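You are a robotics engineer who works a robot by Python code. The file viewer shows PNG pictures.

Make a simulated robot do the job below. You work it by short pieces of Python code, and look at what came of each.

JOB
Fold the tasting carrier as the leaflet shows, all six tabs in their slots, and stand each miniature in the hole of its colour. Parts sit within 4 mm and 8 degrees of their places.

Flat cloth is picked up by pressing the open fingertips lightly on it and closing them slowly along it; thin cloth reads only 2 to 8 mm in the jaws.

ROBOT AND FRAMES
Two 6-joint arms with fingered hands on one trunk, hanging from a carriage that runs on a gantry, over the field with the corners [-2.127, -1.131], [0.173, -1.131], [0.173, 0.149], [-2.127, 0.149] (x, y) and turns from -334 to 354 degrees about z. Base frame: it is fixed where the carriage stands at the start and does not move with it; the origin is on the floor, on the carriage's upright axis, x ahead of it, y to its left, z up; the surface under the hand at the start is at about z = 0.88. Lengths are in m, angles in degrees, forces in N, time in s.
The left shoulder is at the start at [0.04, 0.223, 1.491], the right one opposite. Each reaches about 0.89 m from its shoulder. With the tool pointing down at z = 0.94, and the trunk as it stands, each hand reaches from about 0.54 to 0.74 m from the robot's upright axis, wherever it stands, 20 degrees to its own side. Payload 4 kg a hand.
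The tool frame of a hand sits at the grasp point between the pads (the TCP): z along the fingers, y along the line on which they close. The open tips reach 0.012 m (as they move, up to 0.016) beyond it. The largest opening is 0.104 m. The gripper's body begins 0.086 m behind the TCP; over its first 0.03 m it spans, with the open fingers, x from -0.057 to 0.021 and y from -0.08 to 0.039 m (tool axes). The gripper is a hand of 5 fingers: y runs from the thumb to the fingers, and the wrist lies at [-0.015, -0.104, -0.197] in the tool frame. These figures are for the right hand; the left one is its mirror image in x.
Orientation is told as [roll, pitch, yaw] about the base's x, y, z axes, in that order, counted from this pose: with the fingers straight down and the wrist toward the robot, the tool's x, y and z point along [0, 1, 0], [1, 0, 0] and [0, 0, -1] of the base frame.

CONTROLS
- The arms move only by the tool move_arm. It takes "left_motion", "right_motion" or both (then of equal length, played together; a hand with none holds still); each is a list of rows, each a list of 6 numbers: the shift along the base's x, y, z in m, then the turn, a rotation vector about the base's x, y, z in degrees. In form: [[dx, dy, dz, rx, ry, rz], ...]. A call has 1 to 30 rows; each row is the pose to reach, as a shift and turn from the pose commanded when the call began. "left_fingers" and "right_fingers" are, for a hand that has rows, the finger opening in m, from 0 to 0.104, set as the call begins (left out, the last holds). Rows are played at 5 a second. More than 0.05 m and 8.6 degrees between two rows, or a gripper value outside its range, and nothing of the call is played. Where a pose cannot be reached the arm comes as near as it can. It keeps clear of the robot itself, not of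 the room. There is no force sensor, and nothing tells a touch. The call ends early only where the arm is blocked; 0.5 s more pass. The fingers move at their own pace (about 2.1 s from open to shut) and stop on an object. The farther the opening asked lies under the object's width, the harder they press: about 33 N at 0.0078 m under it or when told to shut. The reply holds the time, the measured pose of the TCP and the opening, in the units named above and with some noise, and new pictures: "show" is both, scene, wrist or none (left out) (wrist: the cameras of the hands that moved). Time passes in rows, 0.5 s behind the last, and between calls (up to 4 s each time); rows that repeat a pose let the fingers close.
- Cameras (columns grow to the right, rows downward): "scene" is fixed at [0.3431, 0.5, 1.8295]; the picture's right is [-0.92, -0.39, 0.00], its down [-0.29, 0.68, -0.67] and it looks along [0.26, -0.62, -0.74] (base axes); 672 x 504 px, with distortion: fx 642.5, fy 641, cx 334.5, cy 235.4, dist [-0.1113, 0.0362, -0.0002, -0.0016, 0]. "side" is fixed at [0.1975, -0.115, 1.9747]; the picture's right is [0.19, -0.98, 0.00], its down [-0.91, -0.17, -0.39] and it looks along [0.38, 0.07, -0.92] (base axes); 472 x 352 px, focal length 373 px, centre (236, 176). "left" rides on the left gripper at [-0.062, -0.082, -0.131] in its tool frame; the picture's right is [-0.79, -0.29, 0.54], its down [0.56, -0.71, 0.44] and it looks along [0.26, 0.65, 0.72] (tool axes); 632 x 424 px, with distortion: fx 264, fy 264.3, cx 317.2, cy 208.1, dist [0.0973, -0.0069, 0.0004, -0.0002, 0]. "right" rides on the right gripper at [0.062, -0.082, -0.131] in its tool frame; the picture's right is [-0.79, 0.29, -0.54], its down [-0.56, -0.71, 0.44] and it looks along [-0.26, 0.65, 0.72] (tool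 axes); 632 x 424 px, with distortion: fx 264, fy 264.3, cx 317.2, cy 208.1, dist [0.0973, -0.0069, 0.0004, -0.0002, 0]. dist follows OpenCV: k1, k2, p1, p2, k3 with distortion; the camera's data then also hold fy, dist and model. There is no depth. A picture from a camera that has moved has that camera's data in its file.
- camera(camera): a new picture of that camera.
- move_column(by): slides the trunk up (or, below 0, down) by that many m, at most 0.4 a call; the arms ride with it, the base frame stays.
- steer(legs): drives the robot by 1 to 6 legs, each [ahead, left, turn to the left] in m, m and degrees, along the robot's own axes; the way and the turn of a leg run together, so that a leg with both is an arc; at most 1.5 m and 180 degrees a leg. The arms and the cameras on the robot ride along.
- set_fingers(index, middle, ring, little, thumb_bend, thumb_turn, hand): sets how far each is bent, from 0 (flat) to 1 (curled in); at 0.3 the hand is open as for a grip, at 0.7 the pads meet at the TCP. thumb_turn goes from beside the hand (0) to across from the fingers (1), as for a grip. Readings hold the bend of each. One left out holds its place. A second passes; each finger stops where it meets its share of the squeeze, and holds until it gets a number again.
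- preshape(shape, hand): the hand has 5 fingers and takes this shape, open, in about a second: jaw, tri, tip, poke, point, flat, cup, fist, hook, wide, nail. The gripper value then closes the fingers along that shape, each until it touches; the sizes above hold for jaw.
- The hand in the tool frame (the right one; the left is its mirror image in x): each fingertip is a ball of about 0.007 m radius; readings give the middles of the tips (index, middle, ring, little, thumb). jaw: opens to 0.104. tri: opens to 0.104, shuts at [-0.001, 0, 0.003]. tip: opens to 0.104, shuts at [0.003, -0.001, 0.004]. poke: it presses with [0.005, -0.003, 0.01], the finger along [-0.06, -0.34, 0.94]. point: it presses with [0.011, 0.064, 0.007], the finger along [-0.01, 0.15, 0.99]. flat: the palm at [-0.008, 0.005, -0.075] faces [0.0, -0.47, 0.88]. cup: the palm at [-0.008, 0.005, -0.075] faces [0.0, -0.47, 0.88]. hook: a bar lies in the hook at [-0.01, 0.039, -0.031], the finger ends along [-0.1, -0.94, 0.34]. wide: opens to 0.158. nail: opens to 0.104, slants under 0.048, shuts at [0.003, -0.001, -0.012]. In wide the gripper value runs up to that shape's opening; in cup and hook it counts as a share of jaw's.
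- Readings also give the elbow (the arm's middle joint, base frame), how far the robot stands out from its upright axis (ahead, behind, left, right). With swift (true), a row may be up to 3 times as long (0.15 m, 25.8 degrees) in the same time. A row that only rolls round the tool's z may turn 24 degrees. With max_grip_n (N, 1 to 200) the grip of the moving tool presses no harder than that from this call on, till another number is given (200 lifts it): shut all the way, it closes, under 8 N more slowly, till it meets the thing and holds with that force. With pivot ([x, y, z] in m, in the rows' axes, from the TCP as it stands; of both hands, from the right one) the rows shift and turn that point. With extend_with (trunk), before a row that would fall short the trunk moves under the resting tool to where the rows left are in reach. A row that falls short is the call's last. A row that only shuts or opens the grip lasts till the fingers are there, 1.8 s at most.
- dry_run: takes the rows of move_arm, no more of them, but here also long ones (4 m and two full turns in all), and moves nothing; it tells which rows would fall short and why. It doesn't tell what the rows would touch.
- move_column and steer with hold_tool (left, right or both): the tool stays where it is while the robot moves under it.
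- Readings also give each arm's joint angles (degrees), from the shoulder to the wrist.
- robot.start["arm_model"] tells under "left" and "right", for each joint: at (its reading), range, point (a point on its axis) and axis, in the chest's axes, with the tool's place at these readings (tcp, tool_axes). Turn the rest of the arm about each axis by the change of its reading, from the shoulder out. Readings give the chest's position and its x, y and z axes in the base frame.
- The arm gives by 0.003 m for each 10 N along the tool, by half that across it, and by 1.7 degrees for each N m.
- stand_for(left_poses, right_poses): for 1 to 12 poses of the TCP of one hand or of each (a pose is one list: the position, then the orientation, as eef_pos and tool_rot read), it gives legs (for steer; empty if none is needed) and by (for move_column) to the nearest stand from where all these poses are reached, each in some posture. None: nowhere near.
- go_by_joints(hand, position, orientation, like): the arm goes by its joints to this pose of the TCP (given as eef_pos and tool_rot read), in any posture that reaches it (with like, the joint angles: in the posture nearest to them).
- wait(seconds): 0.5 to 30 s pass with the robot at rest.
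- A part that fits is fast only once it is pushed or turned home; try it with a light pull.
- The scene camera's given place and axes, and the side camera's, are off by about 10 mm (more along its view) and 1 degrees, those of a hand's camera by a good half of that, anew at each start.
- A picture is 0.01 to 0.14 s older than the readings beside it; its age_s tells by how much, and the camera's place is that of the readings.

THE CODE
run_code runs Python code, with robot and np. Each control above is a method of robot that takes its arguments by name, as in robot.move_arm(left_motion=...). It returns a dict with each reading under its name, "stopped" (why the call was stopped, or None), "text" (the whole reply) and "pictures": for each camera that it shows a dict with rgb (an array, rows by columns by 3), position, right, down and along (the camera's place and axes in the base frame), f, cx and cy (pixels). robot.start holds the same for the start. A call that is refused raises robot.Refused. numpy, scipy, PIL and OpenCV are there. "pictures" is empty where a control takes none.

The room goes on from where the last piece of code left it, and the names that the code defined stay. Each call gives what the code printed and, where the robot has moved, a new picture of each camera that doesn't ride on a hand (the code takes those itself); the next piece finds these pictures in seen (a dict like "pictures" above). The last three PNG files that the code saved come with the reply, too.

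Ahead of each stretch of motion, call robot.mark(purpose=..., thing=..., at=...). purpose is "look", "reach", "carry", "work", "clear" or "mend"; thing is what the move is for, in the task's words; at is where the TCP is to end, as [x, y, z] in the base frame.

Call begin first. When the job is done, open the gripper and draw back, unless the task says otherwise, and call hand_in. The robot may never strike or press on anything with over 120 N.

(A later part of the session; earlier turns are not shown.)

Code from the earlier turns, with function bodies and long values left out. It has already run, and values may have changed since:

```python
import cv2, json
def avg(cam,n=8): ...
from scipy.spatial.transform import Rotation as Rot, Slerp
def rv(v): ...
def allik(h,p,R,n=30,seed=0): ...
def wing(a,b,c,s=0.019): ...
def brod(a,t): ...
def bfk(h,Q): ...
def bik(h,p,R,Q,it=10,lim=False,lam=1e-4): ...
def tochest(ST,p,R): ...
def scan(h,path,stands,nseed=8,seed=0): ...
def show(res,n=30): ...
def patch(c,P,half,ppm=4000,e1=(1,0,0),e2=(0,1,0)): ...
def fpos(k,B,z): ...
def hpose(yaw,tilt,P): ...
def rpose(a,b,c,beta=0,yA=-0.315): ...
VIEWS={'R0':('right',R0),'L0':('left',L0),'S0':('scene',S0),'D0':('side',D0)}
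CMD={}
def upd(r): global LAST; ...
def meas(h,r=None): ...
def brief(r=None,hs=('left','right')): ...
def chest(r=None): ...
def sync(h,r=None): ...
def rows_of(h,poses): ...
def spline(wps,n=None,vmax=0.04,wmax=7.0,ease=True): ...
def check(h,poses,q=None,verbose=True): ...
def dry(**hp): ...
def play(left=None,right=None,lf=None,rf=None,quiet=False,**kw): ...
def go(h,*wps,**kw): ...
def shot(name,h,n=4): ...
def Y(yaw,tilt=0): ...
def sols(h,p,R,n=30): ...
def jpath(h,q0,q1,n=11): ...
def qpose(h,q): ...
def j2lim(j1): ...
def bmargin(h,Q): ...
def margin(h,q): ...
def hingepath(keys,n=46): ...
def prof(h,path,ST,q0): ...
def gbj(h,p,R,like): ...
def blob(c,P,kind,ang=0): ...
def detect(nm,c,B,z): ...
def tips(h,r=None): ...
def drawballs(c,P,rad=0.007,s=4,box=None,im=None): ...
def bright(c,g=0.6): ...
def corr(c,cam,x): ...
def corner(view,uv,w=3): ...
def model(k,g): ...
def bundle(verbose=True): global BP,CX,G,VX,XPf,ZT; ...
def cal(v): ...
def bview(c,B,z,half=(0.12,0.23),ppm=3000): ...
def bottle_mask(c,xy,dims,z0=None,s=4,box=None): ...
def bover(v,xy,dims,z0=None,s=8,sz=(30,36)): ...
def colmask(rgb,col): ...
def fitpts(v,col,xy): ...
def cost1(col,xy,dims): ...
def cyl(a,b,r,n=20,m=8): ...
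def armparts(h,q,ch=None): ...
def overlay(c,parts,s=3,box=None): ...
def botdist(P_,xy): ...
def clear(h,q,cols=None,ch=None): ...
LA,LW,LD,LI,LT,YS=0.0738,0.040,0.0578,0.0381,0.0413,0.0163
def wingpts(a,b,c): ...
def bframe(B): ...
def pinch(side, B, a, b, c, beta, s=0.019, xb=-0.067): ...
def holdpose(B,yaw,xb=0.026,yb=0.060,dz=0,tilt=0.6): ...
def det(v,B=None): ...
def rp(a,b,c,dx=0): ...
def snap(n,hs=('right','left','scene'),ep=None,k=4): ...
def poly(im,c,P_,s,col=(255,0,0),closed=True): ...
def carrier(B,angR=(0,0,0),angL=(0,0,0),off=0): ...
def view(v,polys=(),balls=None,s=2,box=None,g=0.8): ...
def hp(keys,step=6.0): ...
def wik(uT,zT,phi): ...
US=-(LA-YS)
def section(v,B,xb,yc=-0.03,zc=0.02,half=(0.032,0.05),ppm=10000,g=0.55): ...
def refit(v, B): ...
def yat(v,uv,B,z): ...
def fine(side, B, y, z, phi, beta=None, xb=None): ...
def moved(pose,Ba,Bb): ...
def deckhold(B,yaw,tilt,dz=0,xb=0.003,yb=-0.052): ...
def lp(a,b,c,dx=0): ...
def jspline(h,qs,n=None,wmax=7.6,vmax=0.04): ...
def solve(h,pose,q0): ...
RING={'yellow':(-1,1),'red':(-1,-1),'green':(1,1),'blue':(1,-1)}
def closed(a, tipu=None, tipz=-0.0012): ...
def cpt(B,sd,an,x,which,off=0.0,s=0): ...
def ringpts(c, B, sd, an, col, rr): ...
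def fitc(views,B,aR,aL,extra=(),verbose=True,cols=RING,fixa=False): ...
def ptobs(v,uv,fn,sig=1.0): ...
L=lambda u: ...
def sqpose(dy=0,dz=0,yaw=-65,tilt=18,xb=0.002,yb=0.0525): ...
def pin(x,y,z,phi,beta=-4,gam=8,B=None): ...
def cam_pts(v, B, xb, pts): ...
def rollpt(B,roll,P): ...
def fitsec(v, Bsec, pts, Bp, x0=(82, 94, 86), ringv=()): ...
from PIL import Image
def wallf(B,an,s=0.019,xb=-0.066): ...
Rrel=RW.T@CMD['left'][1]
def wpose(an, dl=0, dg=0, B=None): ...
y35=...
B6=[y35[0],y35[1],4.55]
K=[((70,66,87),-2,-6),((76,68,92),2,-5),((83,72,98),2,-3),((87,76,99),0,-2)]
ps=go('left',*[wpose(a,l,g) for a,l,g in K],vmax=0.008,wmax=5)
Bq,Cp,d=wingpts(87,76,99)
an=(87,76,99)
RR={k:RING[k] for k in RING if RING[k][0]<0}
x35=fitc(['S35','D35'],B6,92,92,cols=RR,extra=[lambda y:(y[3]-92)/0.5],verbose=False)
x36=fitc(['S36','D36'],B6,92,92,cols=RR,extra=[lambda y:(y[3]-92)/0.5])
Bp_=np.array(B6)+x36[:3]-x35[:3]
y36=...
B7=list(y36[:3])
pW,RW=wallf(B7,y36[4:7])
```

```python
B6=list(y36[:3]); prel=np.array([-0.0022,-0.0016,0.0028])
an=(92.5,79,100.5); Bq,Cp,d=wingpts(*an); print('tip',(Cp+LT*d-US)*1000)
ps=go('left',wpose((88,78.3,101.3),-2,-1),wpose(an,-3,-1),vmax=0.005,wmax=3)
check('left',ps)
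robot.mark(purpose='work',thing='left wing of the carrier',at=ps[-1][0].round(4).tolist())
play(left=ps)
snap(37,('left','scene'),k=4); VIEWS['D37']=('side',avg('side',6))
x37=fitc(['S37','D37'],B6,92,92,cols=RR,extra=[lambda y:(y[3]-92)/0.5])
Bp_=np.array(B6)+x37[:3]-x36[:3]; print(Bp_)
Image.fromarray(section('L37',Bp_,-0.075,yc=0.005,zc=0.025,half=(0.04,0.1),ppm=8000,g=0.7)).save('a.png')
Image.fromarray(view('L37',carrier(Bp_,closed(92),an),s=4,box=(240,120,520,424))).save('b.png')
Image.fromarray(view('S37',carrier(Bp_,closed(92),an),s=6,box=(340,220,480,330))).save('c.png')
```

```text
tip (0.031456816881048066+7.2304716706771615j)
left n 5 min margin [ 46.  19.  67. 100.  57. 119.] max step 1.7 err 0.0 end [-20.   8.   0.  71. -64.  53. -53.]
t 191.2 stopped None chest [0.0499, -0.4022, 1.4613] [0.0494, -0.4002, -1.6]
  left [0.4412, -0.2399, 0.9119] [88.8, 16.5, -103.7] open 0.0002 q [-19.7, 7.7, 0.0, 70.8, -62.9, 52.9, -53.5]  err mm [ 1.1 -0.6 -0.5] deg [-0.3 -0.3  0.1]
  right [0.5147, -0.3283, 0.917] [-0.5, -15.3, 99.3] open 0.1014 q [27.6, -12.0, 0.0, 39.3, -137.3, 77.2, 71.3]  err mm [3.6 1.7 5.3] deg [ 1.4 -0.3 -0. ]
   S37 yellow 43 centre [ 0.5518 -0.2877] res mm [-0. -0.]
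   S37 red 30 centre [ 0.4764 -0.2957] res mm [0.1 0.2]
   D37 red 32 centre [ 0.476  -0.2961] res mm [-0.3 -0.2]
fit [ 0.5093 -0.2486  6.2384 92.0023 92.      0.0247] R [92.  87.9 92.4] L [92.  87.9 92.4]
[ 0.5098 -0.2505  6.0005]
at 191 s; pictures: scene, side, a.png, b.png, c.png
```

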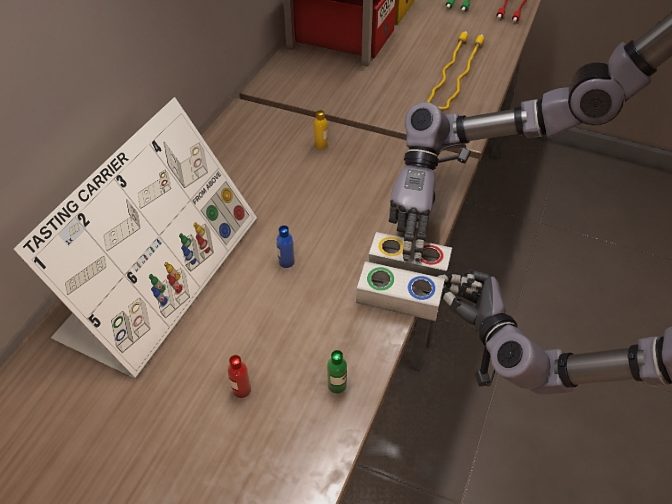

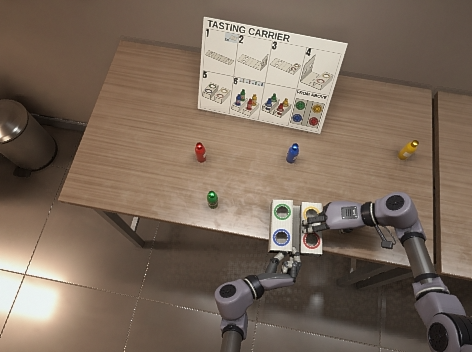

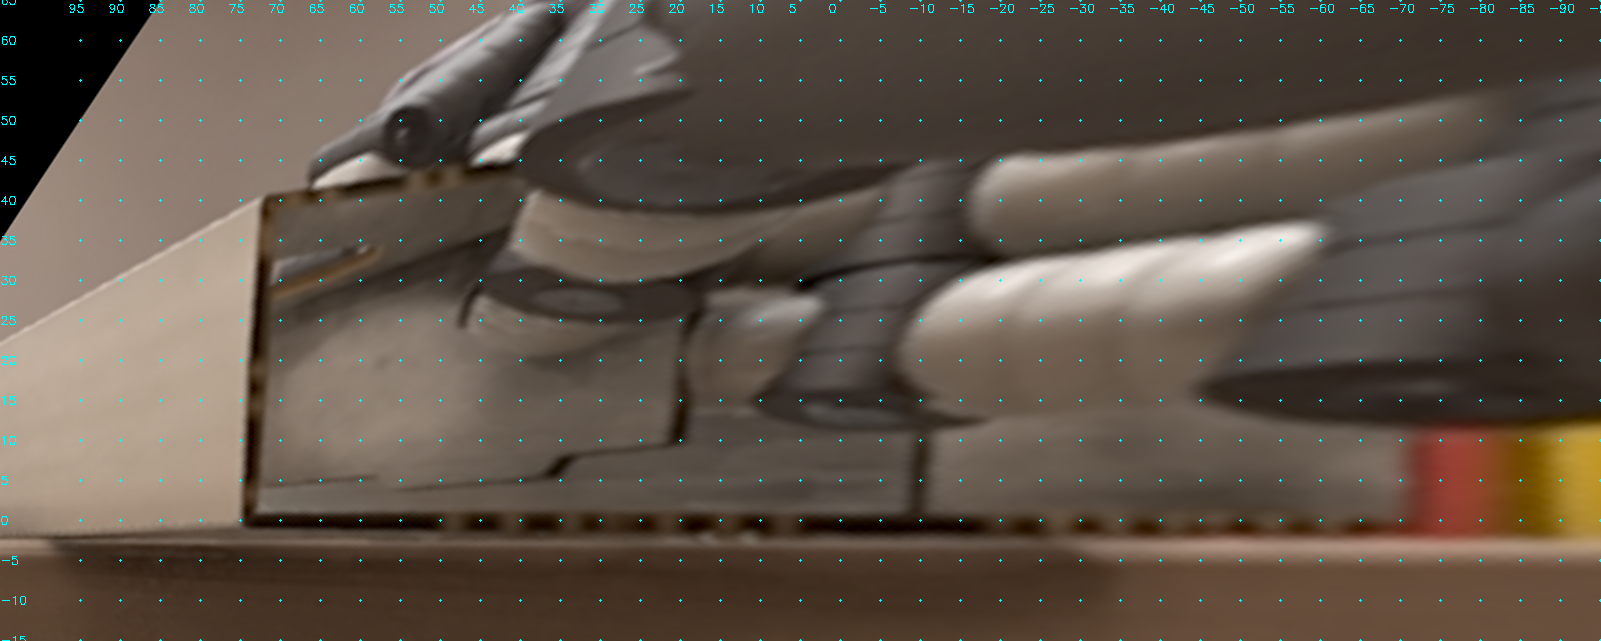

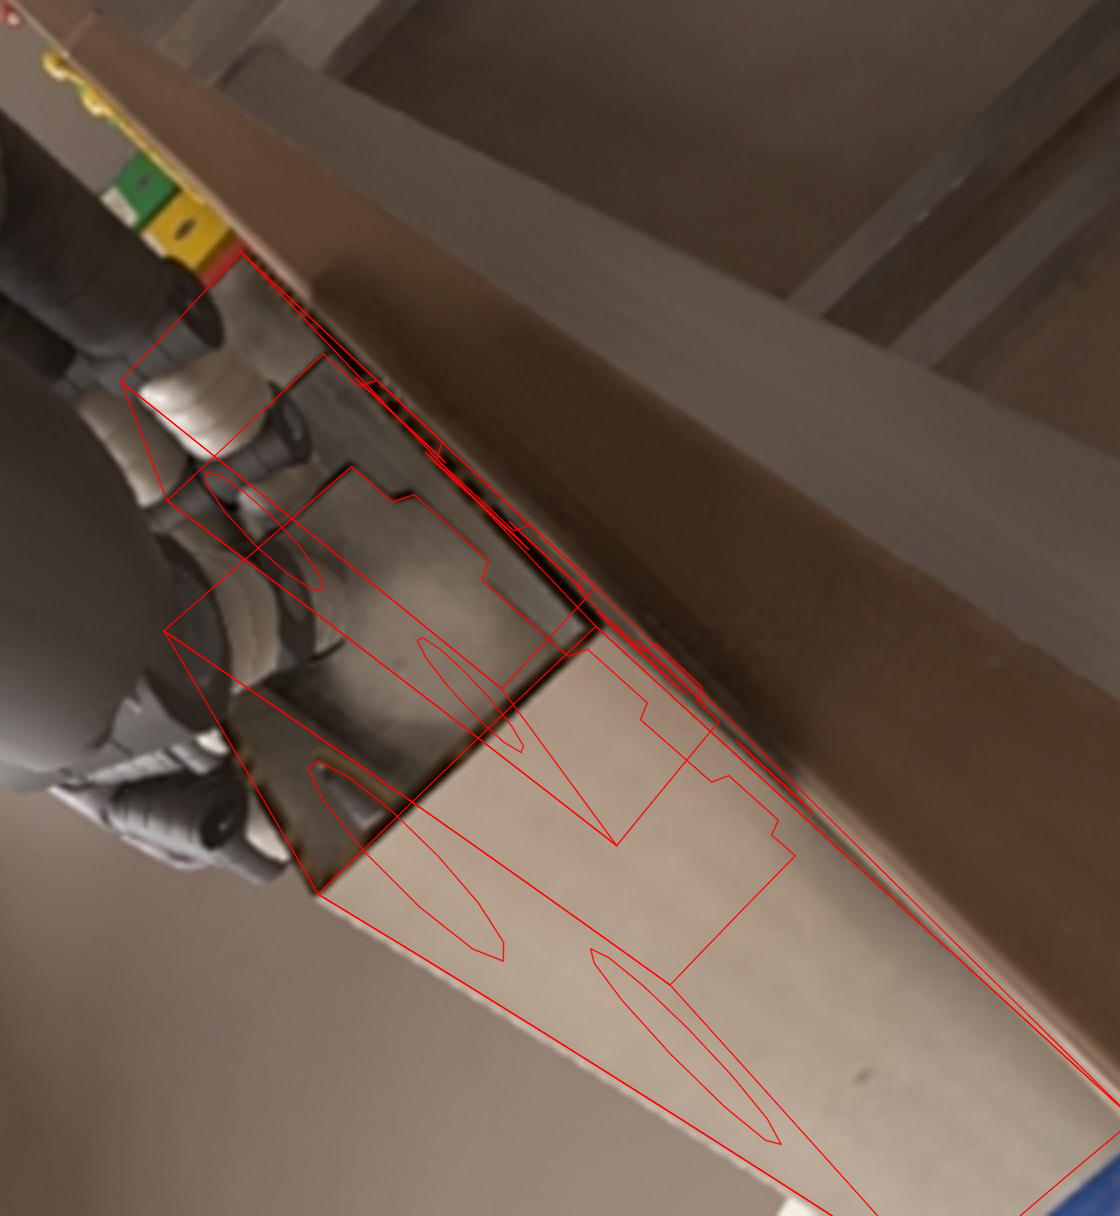

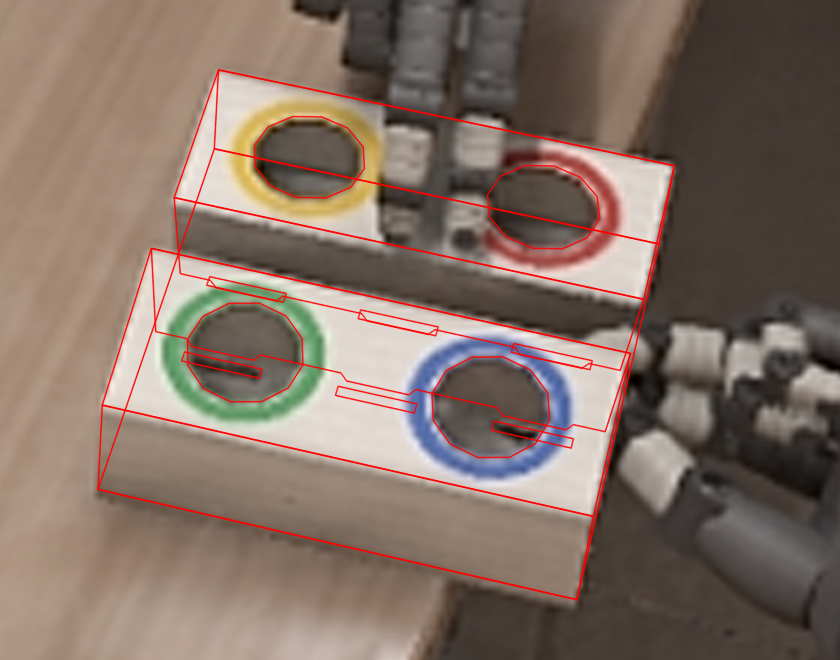

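```python
y37=fitsec('L37',Bp_,{'AL':(73.9,0.1),'BL':(71.5,40.2),'AR':(-71.7,-0.7),'IR':(-9.8,1.3),'IL':(20.1,9.7)},Bp_,x0=(92,79,100))
B7=list(y37[:3]); pW,RW=wallf(B7,y37[4:7]); print('tips rel',[(RW.T@(t-pW)*1000).round(1) for t in tips('left')])
print('TCP rel',RW.T@(meas('left')[0]-pW)*1000, RW.T@(CMD['left'][0]-pW)*1000,Rot.from_matrix(RW.T@CMD['left'][1]@Rrel.T).as_rotvec(degrees=True))
o,Rb=bframe(B7); print('CMD in blank',Rb.T@(CMD['left'][0]-o)*1000)
Image.fromarray(view('S37',(),s=12,box=(360,260,440,305),g=0.6)).save('c.png')
Image.fromarray(view('D37',carrier(B7,closed(92),y37[4:7]),s=10,box=(255,190,335,265))).save('b.png')
for a_ in (93,92,91,90): print(np.round(closed(a_),1), np.round(wik(US,0.003,180+a_),1))
```

```text
{'AL': [-0.2, 0.1], 'BL': [0.3, -0.1], 'AR': [-0.2, -0.3], 'IR': [-0.1, 0.2], 'IL': [0.0, 0.0]}
B [ 0.5098 -0.2504  6.1794] roll 0.3 abc [93.1 78.4 99.4] phi 270.9 tip-slot mm -1.2 tip z 7.2 cam [-0.0004  0.0002  0.0002]
tips rel [array([ 0.5,  6.1, -4.5]), array([ -1.1, -10.4,  -4.2]), array([-62.3, -29.2,  21.3]), array([-68.8, -44.8,  21.7]), array([ 3.1, -2.5,  6.7])]
TCP rel [-1.1077 -1.0105  3.0762] [-2.1175 -1.5052  3.7573] [-1.866  -0.7237  0.0166]
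CMD in blank [-68.1175  18.5271  31.0685]
[93.  86.9 93.4] [92.9 82.8 97.3]
[92.  87.9 92.4] [91.9 83.9 96.3]
[91.  88.9 91.5] [90.8 84.9 95.3]
[90.  89.9 90.5] [89.8 85.9 94.3]
at 191 s; pictures: c.png, b.png
```

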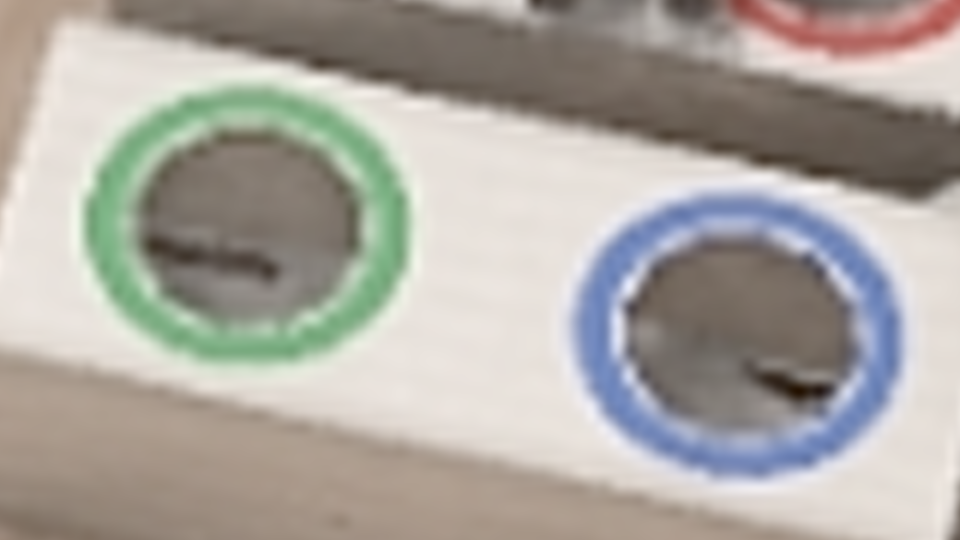

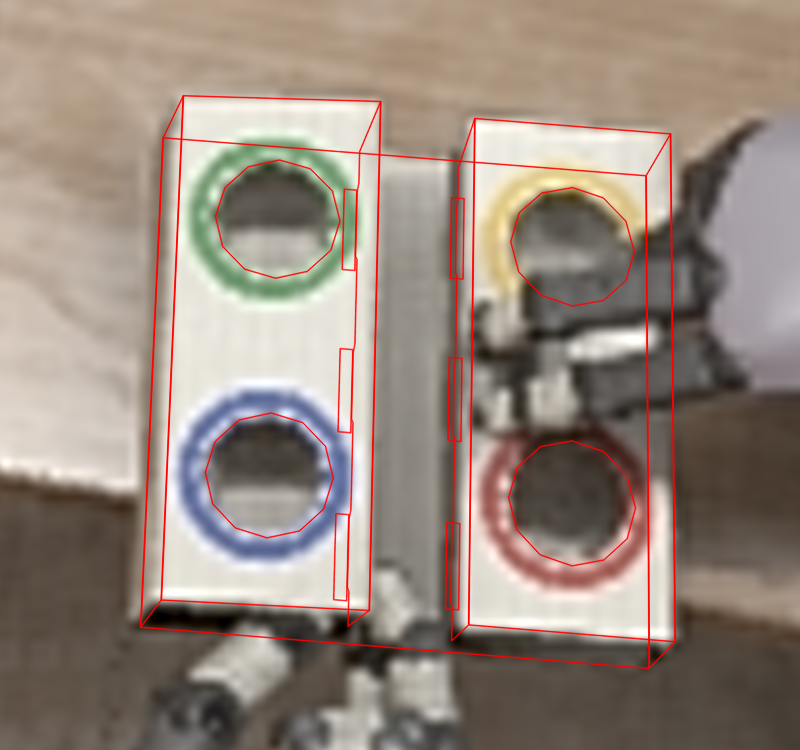

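```python
from scipy.optimize import minimize
def simw(an,path,lagM=16.,el=3.,s=0.017):
    # path: list of (Pu,Pz,hand roll); elastic-plastic creases, soft pinch; moments in units of M
    an=np.array(an,float); m=np.array([1,1,0.9]); out=[]
    for Pu,Pz,hr in path:
        def st(phi):
            d=np.exp(1j*np.radians(phi)); C=complex(Pu,Pz)-s*d; r=abs(C)
            b=np.arccos((r*r-LW**2-LD**2)/(2*LW*LD)); a=np.angle(C)-np.arctan2(LD*np.sin(b),LW+LD*np.cos(b)); a,b=np.degrees([a,b]); return np.array([a,b,phi-a-b])
        def E(phi):
            e=m*el+st(phi)-an; return np.sum(np.where(abs(e)<el,e*e/(2*el),abs(e)-el/2))+(hr-phi)**2/(2*lagM)
        ph=an.sum()+np.linspace(-6,6,1201); phi=ph[np.argmin([E(p) for p in ph])]; n=st(phi); m=np.clip(m+(n-an)/el,-1,1); an=n
        Bq,Cp,d=wingpts(*an); T=Cp+LT*d; out.append(np.r_[an,(T.real-US)*1000,T.imag*1000,m,hr-phi])
    return np.array(out)
def Pof(an,s=0.017):
    Bq,Cp,d=wingpts(*an); z=Cp+s*d; return z.real,z.imag
a0=y37[4:7]; a1=wik(US,0.0035,271.5); a2=wik(US,-0.0013,271.5)
P0,P1,P2=map(np.array,(Pof(a0),Pof(a1),Pof(a2)))
for lagM,el in ((16,3),(16,8),(12,3),(20,3)):
    path=[(*(P0+(P1-P0)*max(0,(t-0.4)/0.6)),286+(255-286)*min(1,t/0.8)) for t in np.linspace(0,1,11)[1:]]+[(*(P1+(P2-P1)*t),255) for t in (.25,.5,.75,1)]
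    print(lagM,el); print(simw(a0,path,lagM,el)[[3,6,9,11,13]].round(1))
```

```text
16 3
[[ 92.2  79.3  97.4  -2.    7.2   0.7   1.    0.2   1.6]
 [ 91.3  82.1  95.6  -1.5   5.4   0.4   1.   -0.4 -10.1]
 [ 90.8  84.4  94.8  -0.6   3.5   0.2   1.   -0.6 -15.1]
 [ 91.3  86.3  94.2   0.2   1.1   0.4   1.   -0.8 -16.9]
 [ 91.9  88.1  93.3   0.8  -1.3   0.6   1.   -1.  -18.4]]
16 8
[[ 91.2  80.3  95.   -3.    7.2   0.8   1.    0.4   3.9]
 [ 89.4  84.1  91.1  -3.4   5.5   0.5   1.   -0.1  -5.7]
 [ 88.5  86.8  89.4  -2.9   3.6   0.4   1.   -0.3  -9.7]
 [ 88.9  88.7  88.5  -2.3   1.1   0.5   1.   -0.5 -11.2]
 [ 89.5  90.6  87.6  -1.7  -1.3   0.5   1.   -0.6 -12.6]]
12 3
[[ 92.2  79.3  97.5  -2.    7.2   0.7   1.    0.3   1.5]
 [ 91.1  82.3  95.2  -1.7   5.4   0.3   1.   -0.5  -9.7]
 [ 90.5  84.7  94.2  -0.9   3.5   0.1   1.   -0.8 -14.4]
 [ 90.9  86.7  93.1  -0.3   1.1   0.3   1.   -1.  -15.8]
 [ 90.8  89.2  90.8  -0.3  -1.3   0.2   1.   -1.  -15.8]]
20 3
[[ 92.2  79.3  97.3  -2.    7.2   0.7   1.    0.2   1.6]
 [ 91.4  82.   95.9  -1.4   5.4   0.4   1.   -0.3 -10.4]
 [ 91.   84.3  95.3  -0.4   3.5   0.3   1.   -0.5 -15.5]
 [ 91.5  86.1  94.7   0.4   1.1   0.5   1.   -0.7 -17.3]
 [ 92.2  87.8  94.1   1.1  -1.2   0.7   1.   -0.9 -19.1]]
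at 191 s; pictures: none, as the robot has not moved
```

```python
B6=list(y37[:3]); o,Rb=bframe(B6)
C37=CMD['left']; Pw=o+Rb@np.array([-0.066,LA+P0[0],P0[1]])
def step(dy,dz,dr):
    M=Rb@rv([dr,0,0])@Rb.T; return Pw+Rb@np.array([0,dy,dz])+M@(C37[0]-Pw),M@C37[1]
print((P1-P0)*1000,(P2-P0)*1000)
ps=go('left',step(0.0002,0,-10),step(0.0005,-0.002,-19),step(0.0006,-0.0036,-24),vmax=0.005,wmax=5)
check('left',ps)
robot.mark(purpose='work',thing='left tabs into their slots',at=ps[-1][0].round(4).tolist())
play(left=ps)
snap(38,('left','scene'),k=4); VIEWS['D38']=('side',avg('side',6))
x38=fitc(['S38','D38'],B6,92,92,cols=RR,extra=[lambda y:(y[3]-92)/0.5])
Bp_=np.array(B6)+x38[:3]-x37[:3]; print(Bp_)
an=(91.5,84,95.5)
Image.fromarray(section('L38',Bp_,-0.075,yc=0.005,zc=0.025,half=(0.04,0.1),ppm=8000,g=0.7)).save('a.png')
Image.fromarray(view('L38',carrier(Bp_,closed(92),an),s=4,box=(240,120,520,424))).save('b.png')
Image.fromarray(view('S38',carrier(Bp_,closed(92),an),s=6,box=(340,220,480,330))).save('c.png')
```

```text
[ 0.9012 -3.7147] [ 0.9012 -8.5147]
left n 7 min margin [ 47.  16.  46. 102.  39. 114.] max step 4.7 err 0.0 end [-10.   5.   0.  48. -47.  76. -58.]
t 193.2 stopped None chest [0.0501, -0.4024, 1.4613] [0.0494, -0.4002, -1.6]
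  left [0.4412, -0.2416, 0.9094] [96.8, -5.8, -103.1] open 0.0002 q [-10.4, 5.1, 0.0, 48.3, -46.6, 75.9, -58.7]  err mm [ 1.1 -2.4  2.1] deg [ 0.  -0.3  0.1]
  right [0.516, -0.3278, 0.9167] [-0.4, -15.0, 99.4] open 0.1008 q [27.6, -12.1, 0.0, 39.2, -137.7, 77.0, 71.4]  err mm [4.9 2.2 5. ] deg [ 1.  -0.2  0.1]
   S38 yellow 42 centre [ 0.551 -0.287] res mm [0.  0.1]
   S38 red 33 centre [ 0.4754 -0.2932] res mm [0.1 0.2]
   D38 yellow 10 centre [ 0.5507 -0.2872] res mm [-0.3 -0.1]
   D38 red 33 centre [ 0.4751 -0.2935] res mm [-0.2 -0.1]
fit [ 0.5095 -0.2469  4.7585 92.0036 92.      0.0246] R [92.  87.9 92.4] L [92.  87.9 92.4]
[ 0.5101 -0.2488  4.6995]
at 193 s; pictures: scene, side, a.png, b.png, c.png
```

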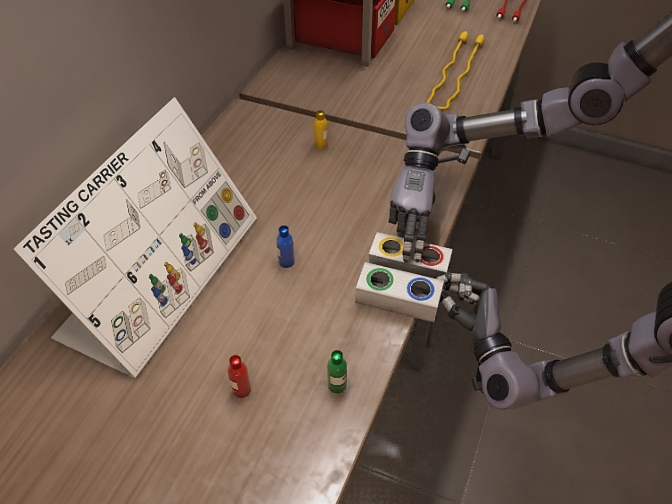

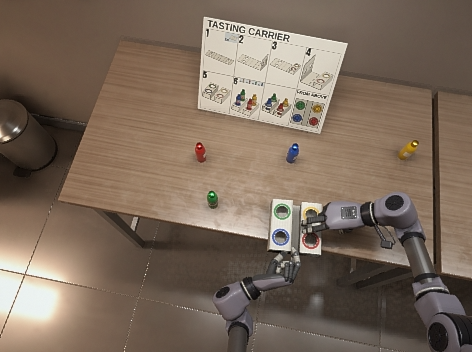

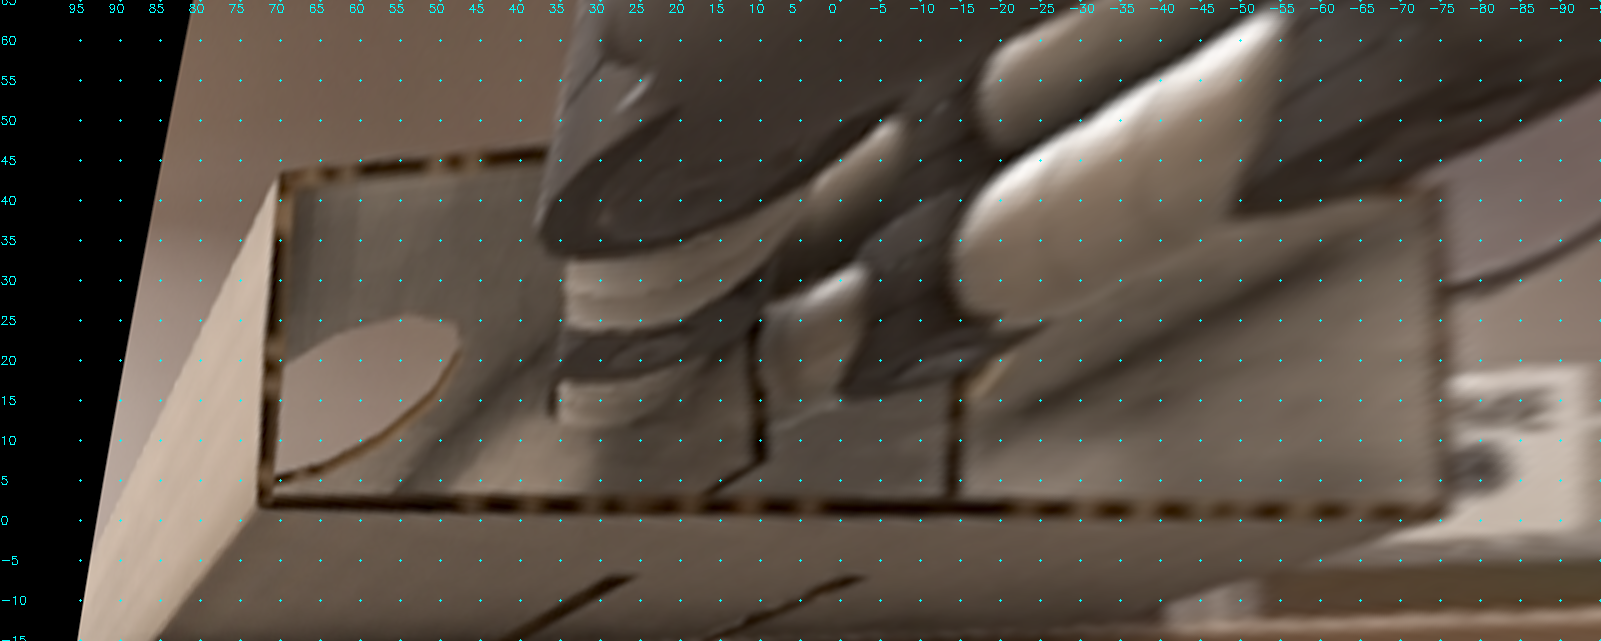

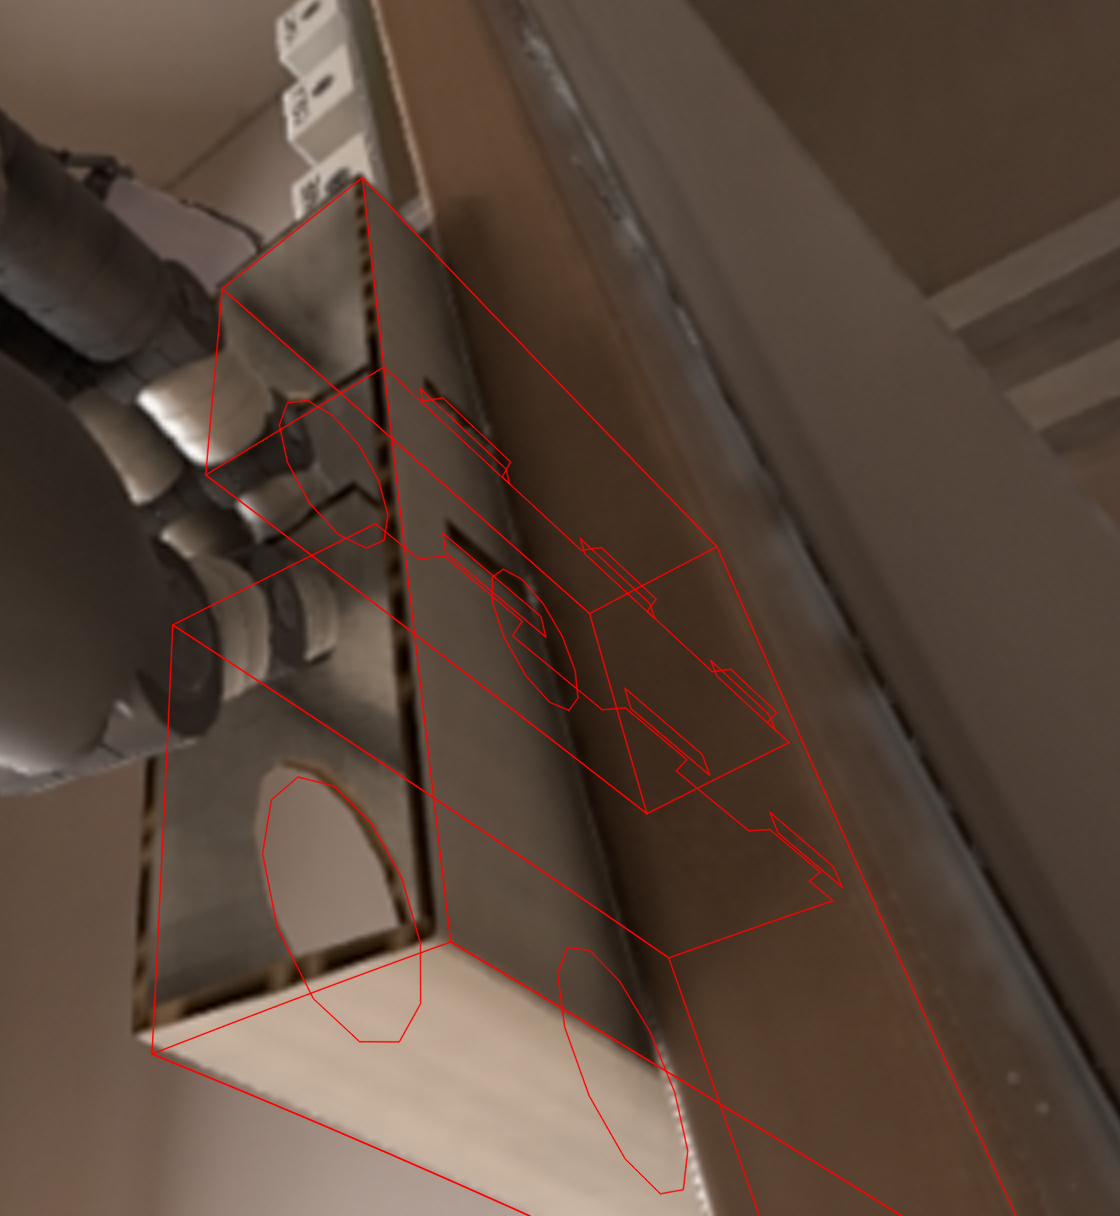

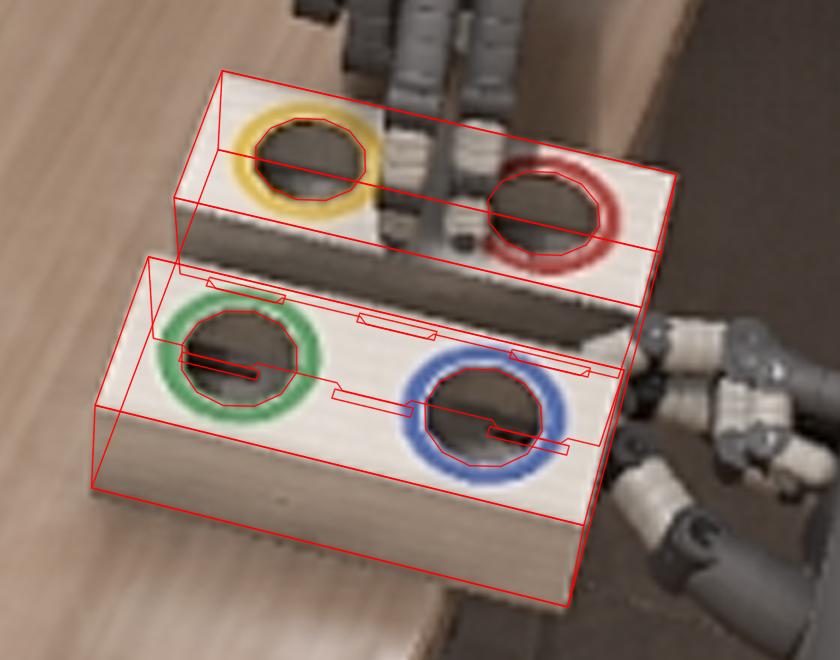

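```python
y38=fitsec('L38',Bp_,{'AL':(71.9,2.4),'BL':(69.7,42.7),'AR':(-75.6,0.9),'IR':(-14.0,3.0),'IL':(9.8,7.2)},Bp_,x0=(92,82,90))
B7=list(y38[:3]); pW,RW=wallf(B7,y38[4:7]); print('tips rel',[(RW.T@(t-pW)*1000).round(1) for t in tips('left')])
print('TCP rel',RW.T@(meas('left')[0]-pW)*1000, RW.T@(CMD['left'][0]-pW)*1000,Rot.from_matrix(RW.T@CMD['left'][1]@Rrel.T).as_rotvec(degrees=True))
print(y38)
c2=corr(cal('L38'),'left',y38[7:13])
def viewc(c,polys,s=4,box=(240,120,520,424),g=0.8):
    im=cv2.resize(np.clip(bright(c,g)['rgb'],0,255).astype(np.uint8),None,fx=s,fy=s,interpolation=cv2.INTER_CUBIC)
    for P_ in polys: poly(im,c,P_,s)
    return im[box[1]*s:box[3]*s,box[0]*s:box[2]*s]
pol=[[rollpt(B7,y38[3],p) for p in P_] for P_ in carrier(B7,closed(92),y38[4:7])]
Image.fromarray(viewc(c2,pol,6,(270,150,420,400))).save('b.png')
Image.fromarray(view('S38',carrier(B7,closed(92),y38[4:7]),s=6,box=(340,220,480,330))).save('c.png')
Image.fromarray(view('S38',(),s=12,box=(360,260,440,305),g=0.5)).save('a.png')
print(VIEWS['L38'][1]['position'], meas('left')[0]+meas('left')[1]@np.array([-0.062,-0.082,-0.131]), CMD['left'][0]+CMD['left'][1]@np.array([-0.062,-0.082,-0.131]))
```

```text
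{'AL': [-0.4, 0.4], 'BL': [-0.1, -0.0], 'AR': [-1.3, 0.5], 'IR': [2.1, -1.1], 'IL': [0.0, -0.0]}
B [ 0.51   -0.2491  4.8419] roll 0.3 abc [92.9 82.2 85.9] phi 261.0 tip-slot mm -8.6 tip z 4.1 cam [ 0.001   0.0001 -0.0012]
tips rel [array([-0.6,  3.6, -5.2]), array([ -0.7, -12.1,  -5.6]), array([-63.8, -24.9,  25. ]), array([-70.5, -39.9,  28.9]), array([ 1.5, -4.5,  6.2])]
TCP rel [-1.9655 -2.2477  1.7822] [-2.8495 -0.5654  4.5181] [-16.0325  -2.0018  -0.2859]
[ 0.51   -0.2491  4.8419  0.3307 92.937  82.1588 85.9348  0.001   0.0001 -0.0012  0.0082  0.1105  0.0099]
[ 0.3366 -0.143   0.8244] [ 0.3384 -0.1419  0.8244] [ 0.337  -0.1394  0.8228]
at 193 s; pictures: b.png, c.png, a.png
```

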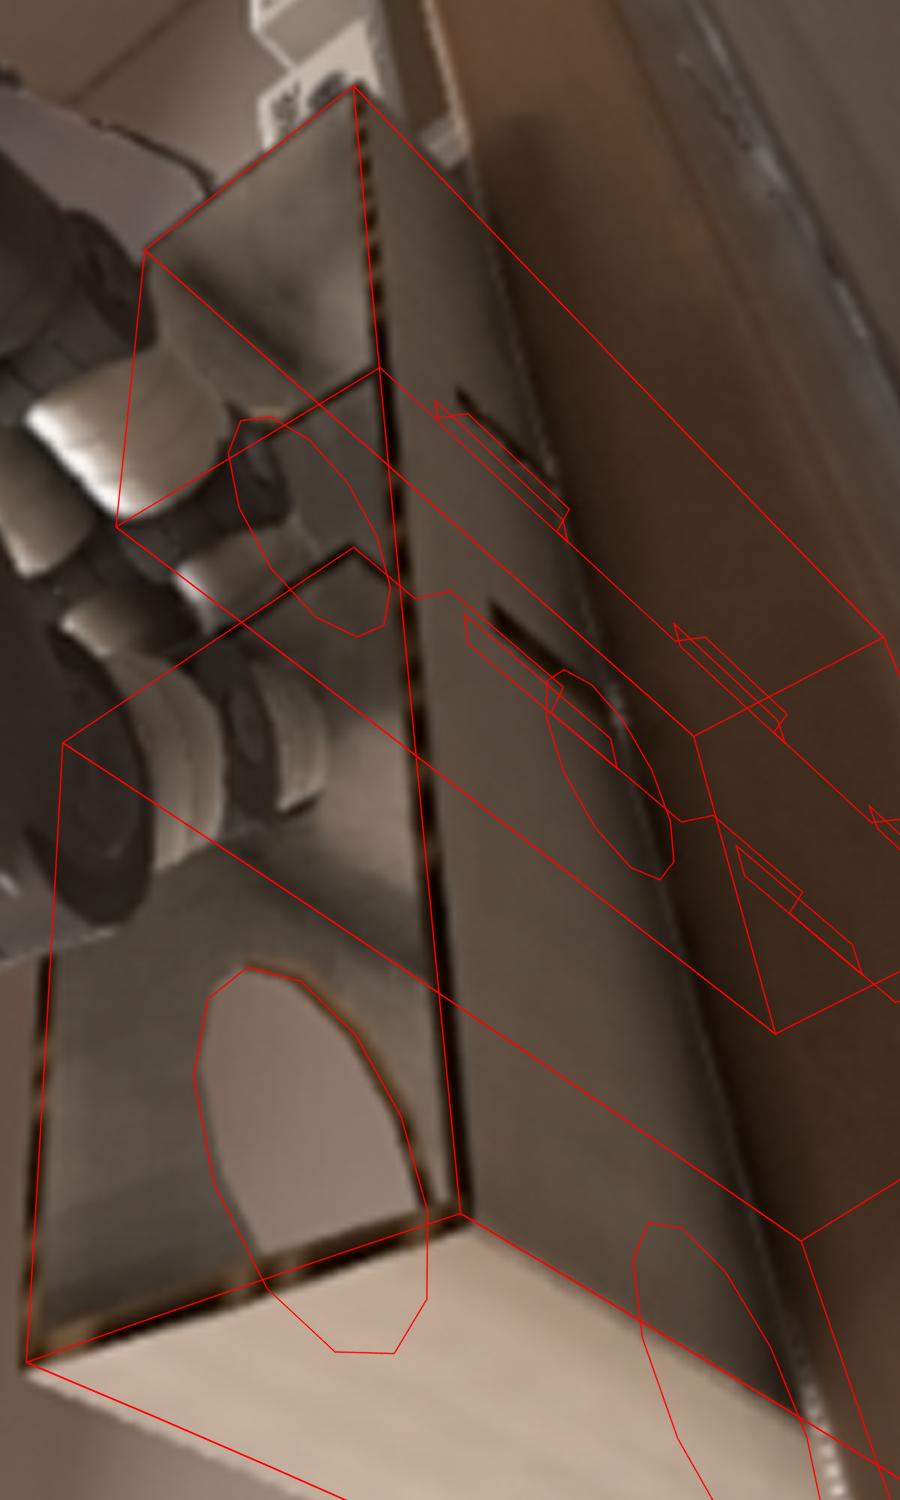

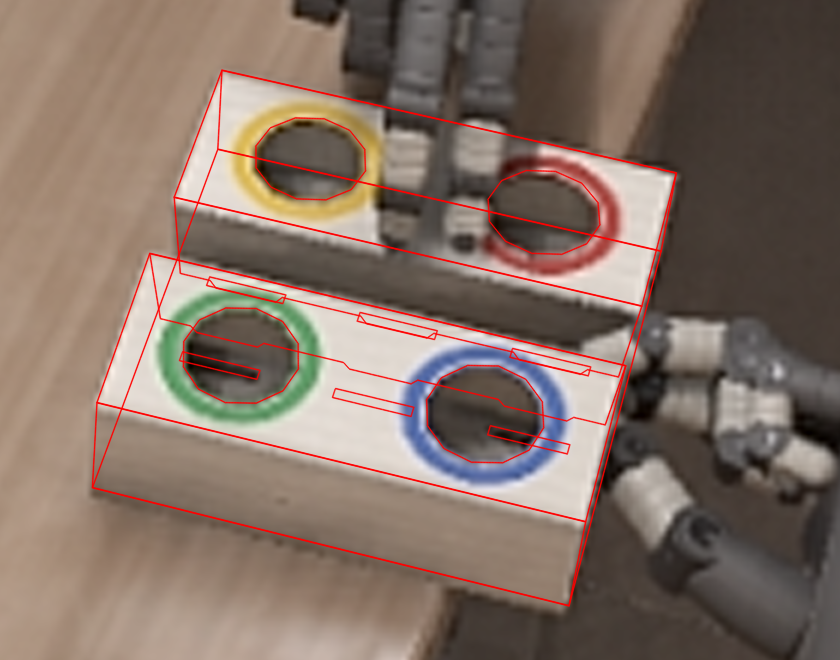

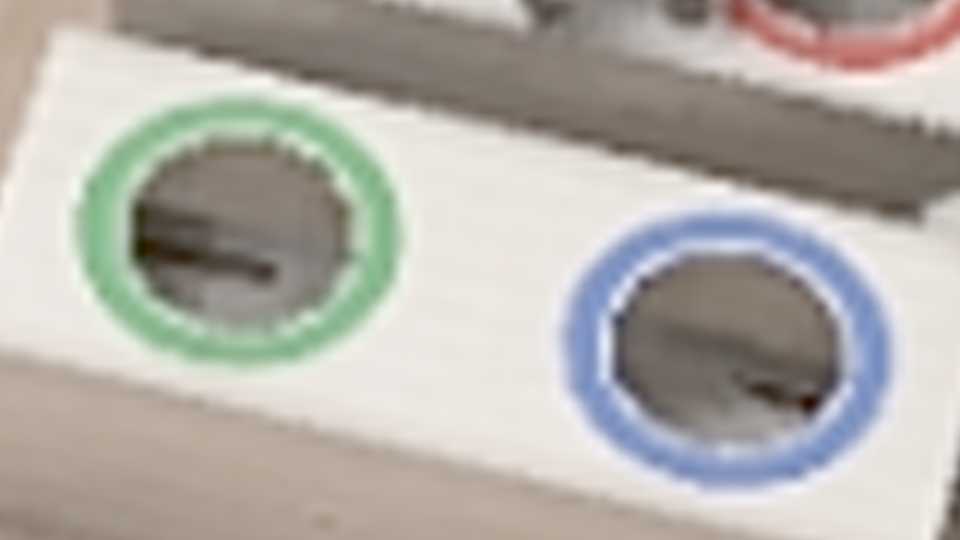

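```python
B6=list(y38[:3]); prel=np.array([-0.0023,-0.0014,0.0034])
an=(88.3,84,91.7); Bq,Cp,d=wingpts(*an); print('tip',(Cp+LT*d-US)*1000)
ps=go('left',wpose((90.5,82.5,88),-7,-1.3),wpose(an,-2.3,-1),vmax=0.005,wmax=4)
check('left',ps); o,Rb=bframe(B6); print([(Rb.T@(p[0]-o)*1000).round(1) for p in [CMD['left']]+ps])
robot.mark(purpose='work',thing='left tabs into their slots',at=ps[-1][0].round(4).tolist())
play(left=ps)
snap(39,('left','scene'),k=6); VIEWS['D39']=('side',avg('side',6))
x39=fitc(['S39','D39'],B6,92,92,cols=RR,extra=[lambda y:(y[3]-92)/0.5])
Bp_=np.array(B6)+x39[:3]-x38[:3]; print(Bp_)
Image.fromarray(section('L39',Bp_,-0.075,yc=0.005,zc=0.025,half=(0.04,0.1),ppm=8000,g=0.7)).save('a.png')
Image.fromarray(view('L39',carrier(Bp_,closed(92),an),s=4,box=(240,120,520,424))).save('b.png')
Image.fromarray(view('S39',carrier(Bp_,closed(92),an),s=6,box=(340,220,480,330))).save('c.png')
```

```text
tip (-2.9092047130671803+6.653041643242929j)
left n 7 min margin [ 49.  16.  48. 106.  40. 114.] max step 3.3 err 0.0 end [-17.   8.   0.  65. -58.  60. -55.]
[array([-68.8,  15.8,  26. ]), array([-68.8,  15.8,  26.4]), array([-68.6,  15.9,  27.3]), array([-68.4,  16.4,  28.2]), array([-68.4,  16.9,  28.9]), array([-68.3,  17.8,  29.4]), array([-68.3,  18.7,  29.6]), array([-68.4,  19.2,  29.7])]
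t 195.0 stopped None chest [0.0501, -0.4021, 1.4613] [0.0494, -0.4002, -1.6]
  left [0.4387, -0.237, 0.9134] [91.0, 9.7, -104.4] open 0.0002 q [-17.3, 8.0, 0.0, 65.0, -57.6, 60.3, -54.7]  err mm [-1.6 -1.3  2.3] deg [-0.2  0.   0. ]
  right [0.5153, -0.3272, 0.917] [-0.5, -15.2, 99.5] open 0.1015 q [27.6, -12.1, 0.0, 39.2, -137.5, 77.1, 71.3]  err mm [4.2 2.8 5.3] deg [ 1.3 -0.3  0.2]
   S39 yellow 44 centre [ 0.551  -0.2869] res mm [0.1 0.2]
   S39 red 33 centre [ 0.4754 -0.2932] res mm [0.2 0.2]
   D39 yellow 11 centre [ 0.5506 -0.2874] res mm [-0.3 -0.3]
   D39 red 33 centre [ 0.4749 -0.2935] res mm [-0.3 -0.1]
fit [ 0.5095 -0.2469  4.7496 92.0042 92.      0.0246] R [92.  87.9 92.4] L [92.  87.9 92.4]
[ 0.51   -0.2491  4.833 ]
at 195 s; pictures: scene, side, a.png, b.png, c.png
```

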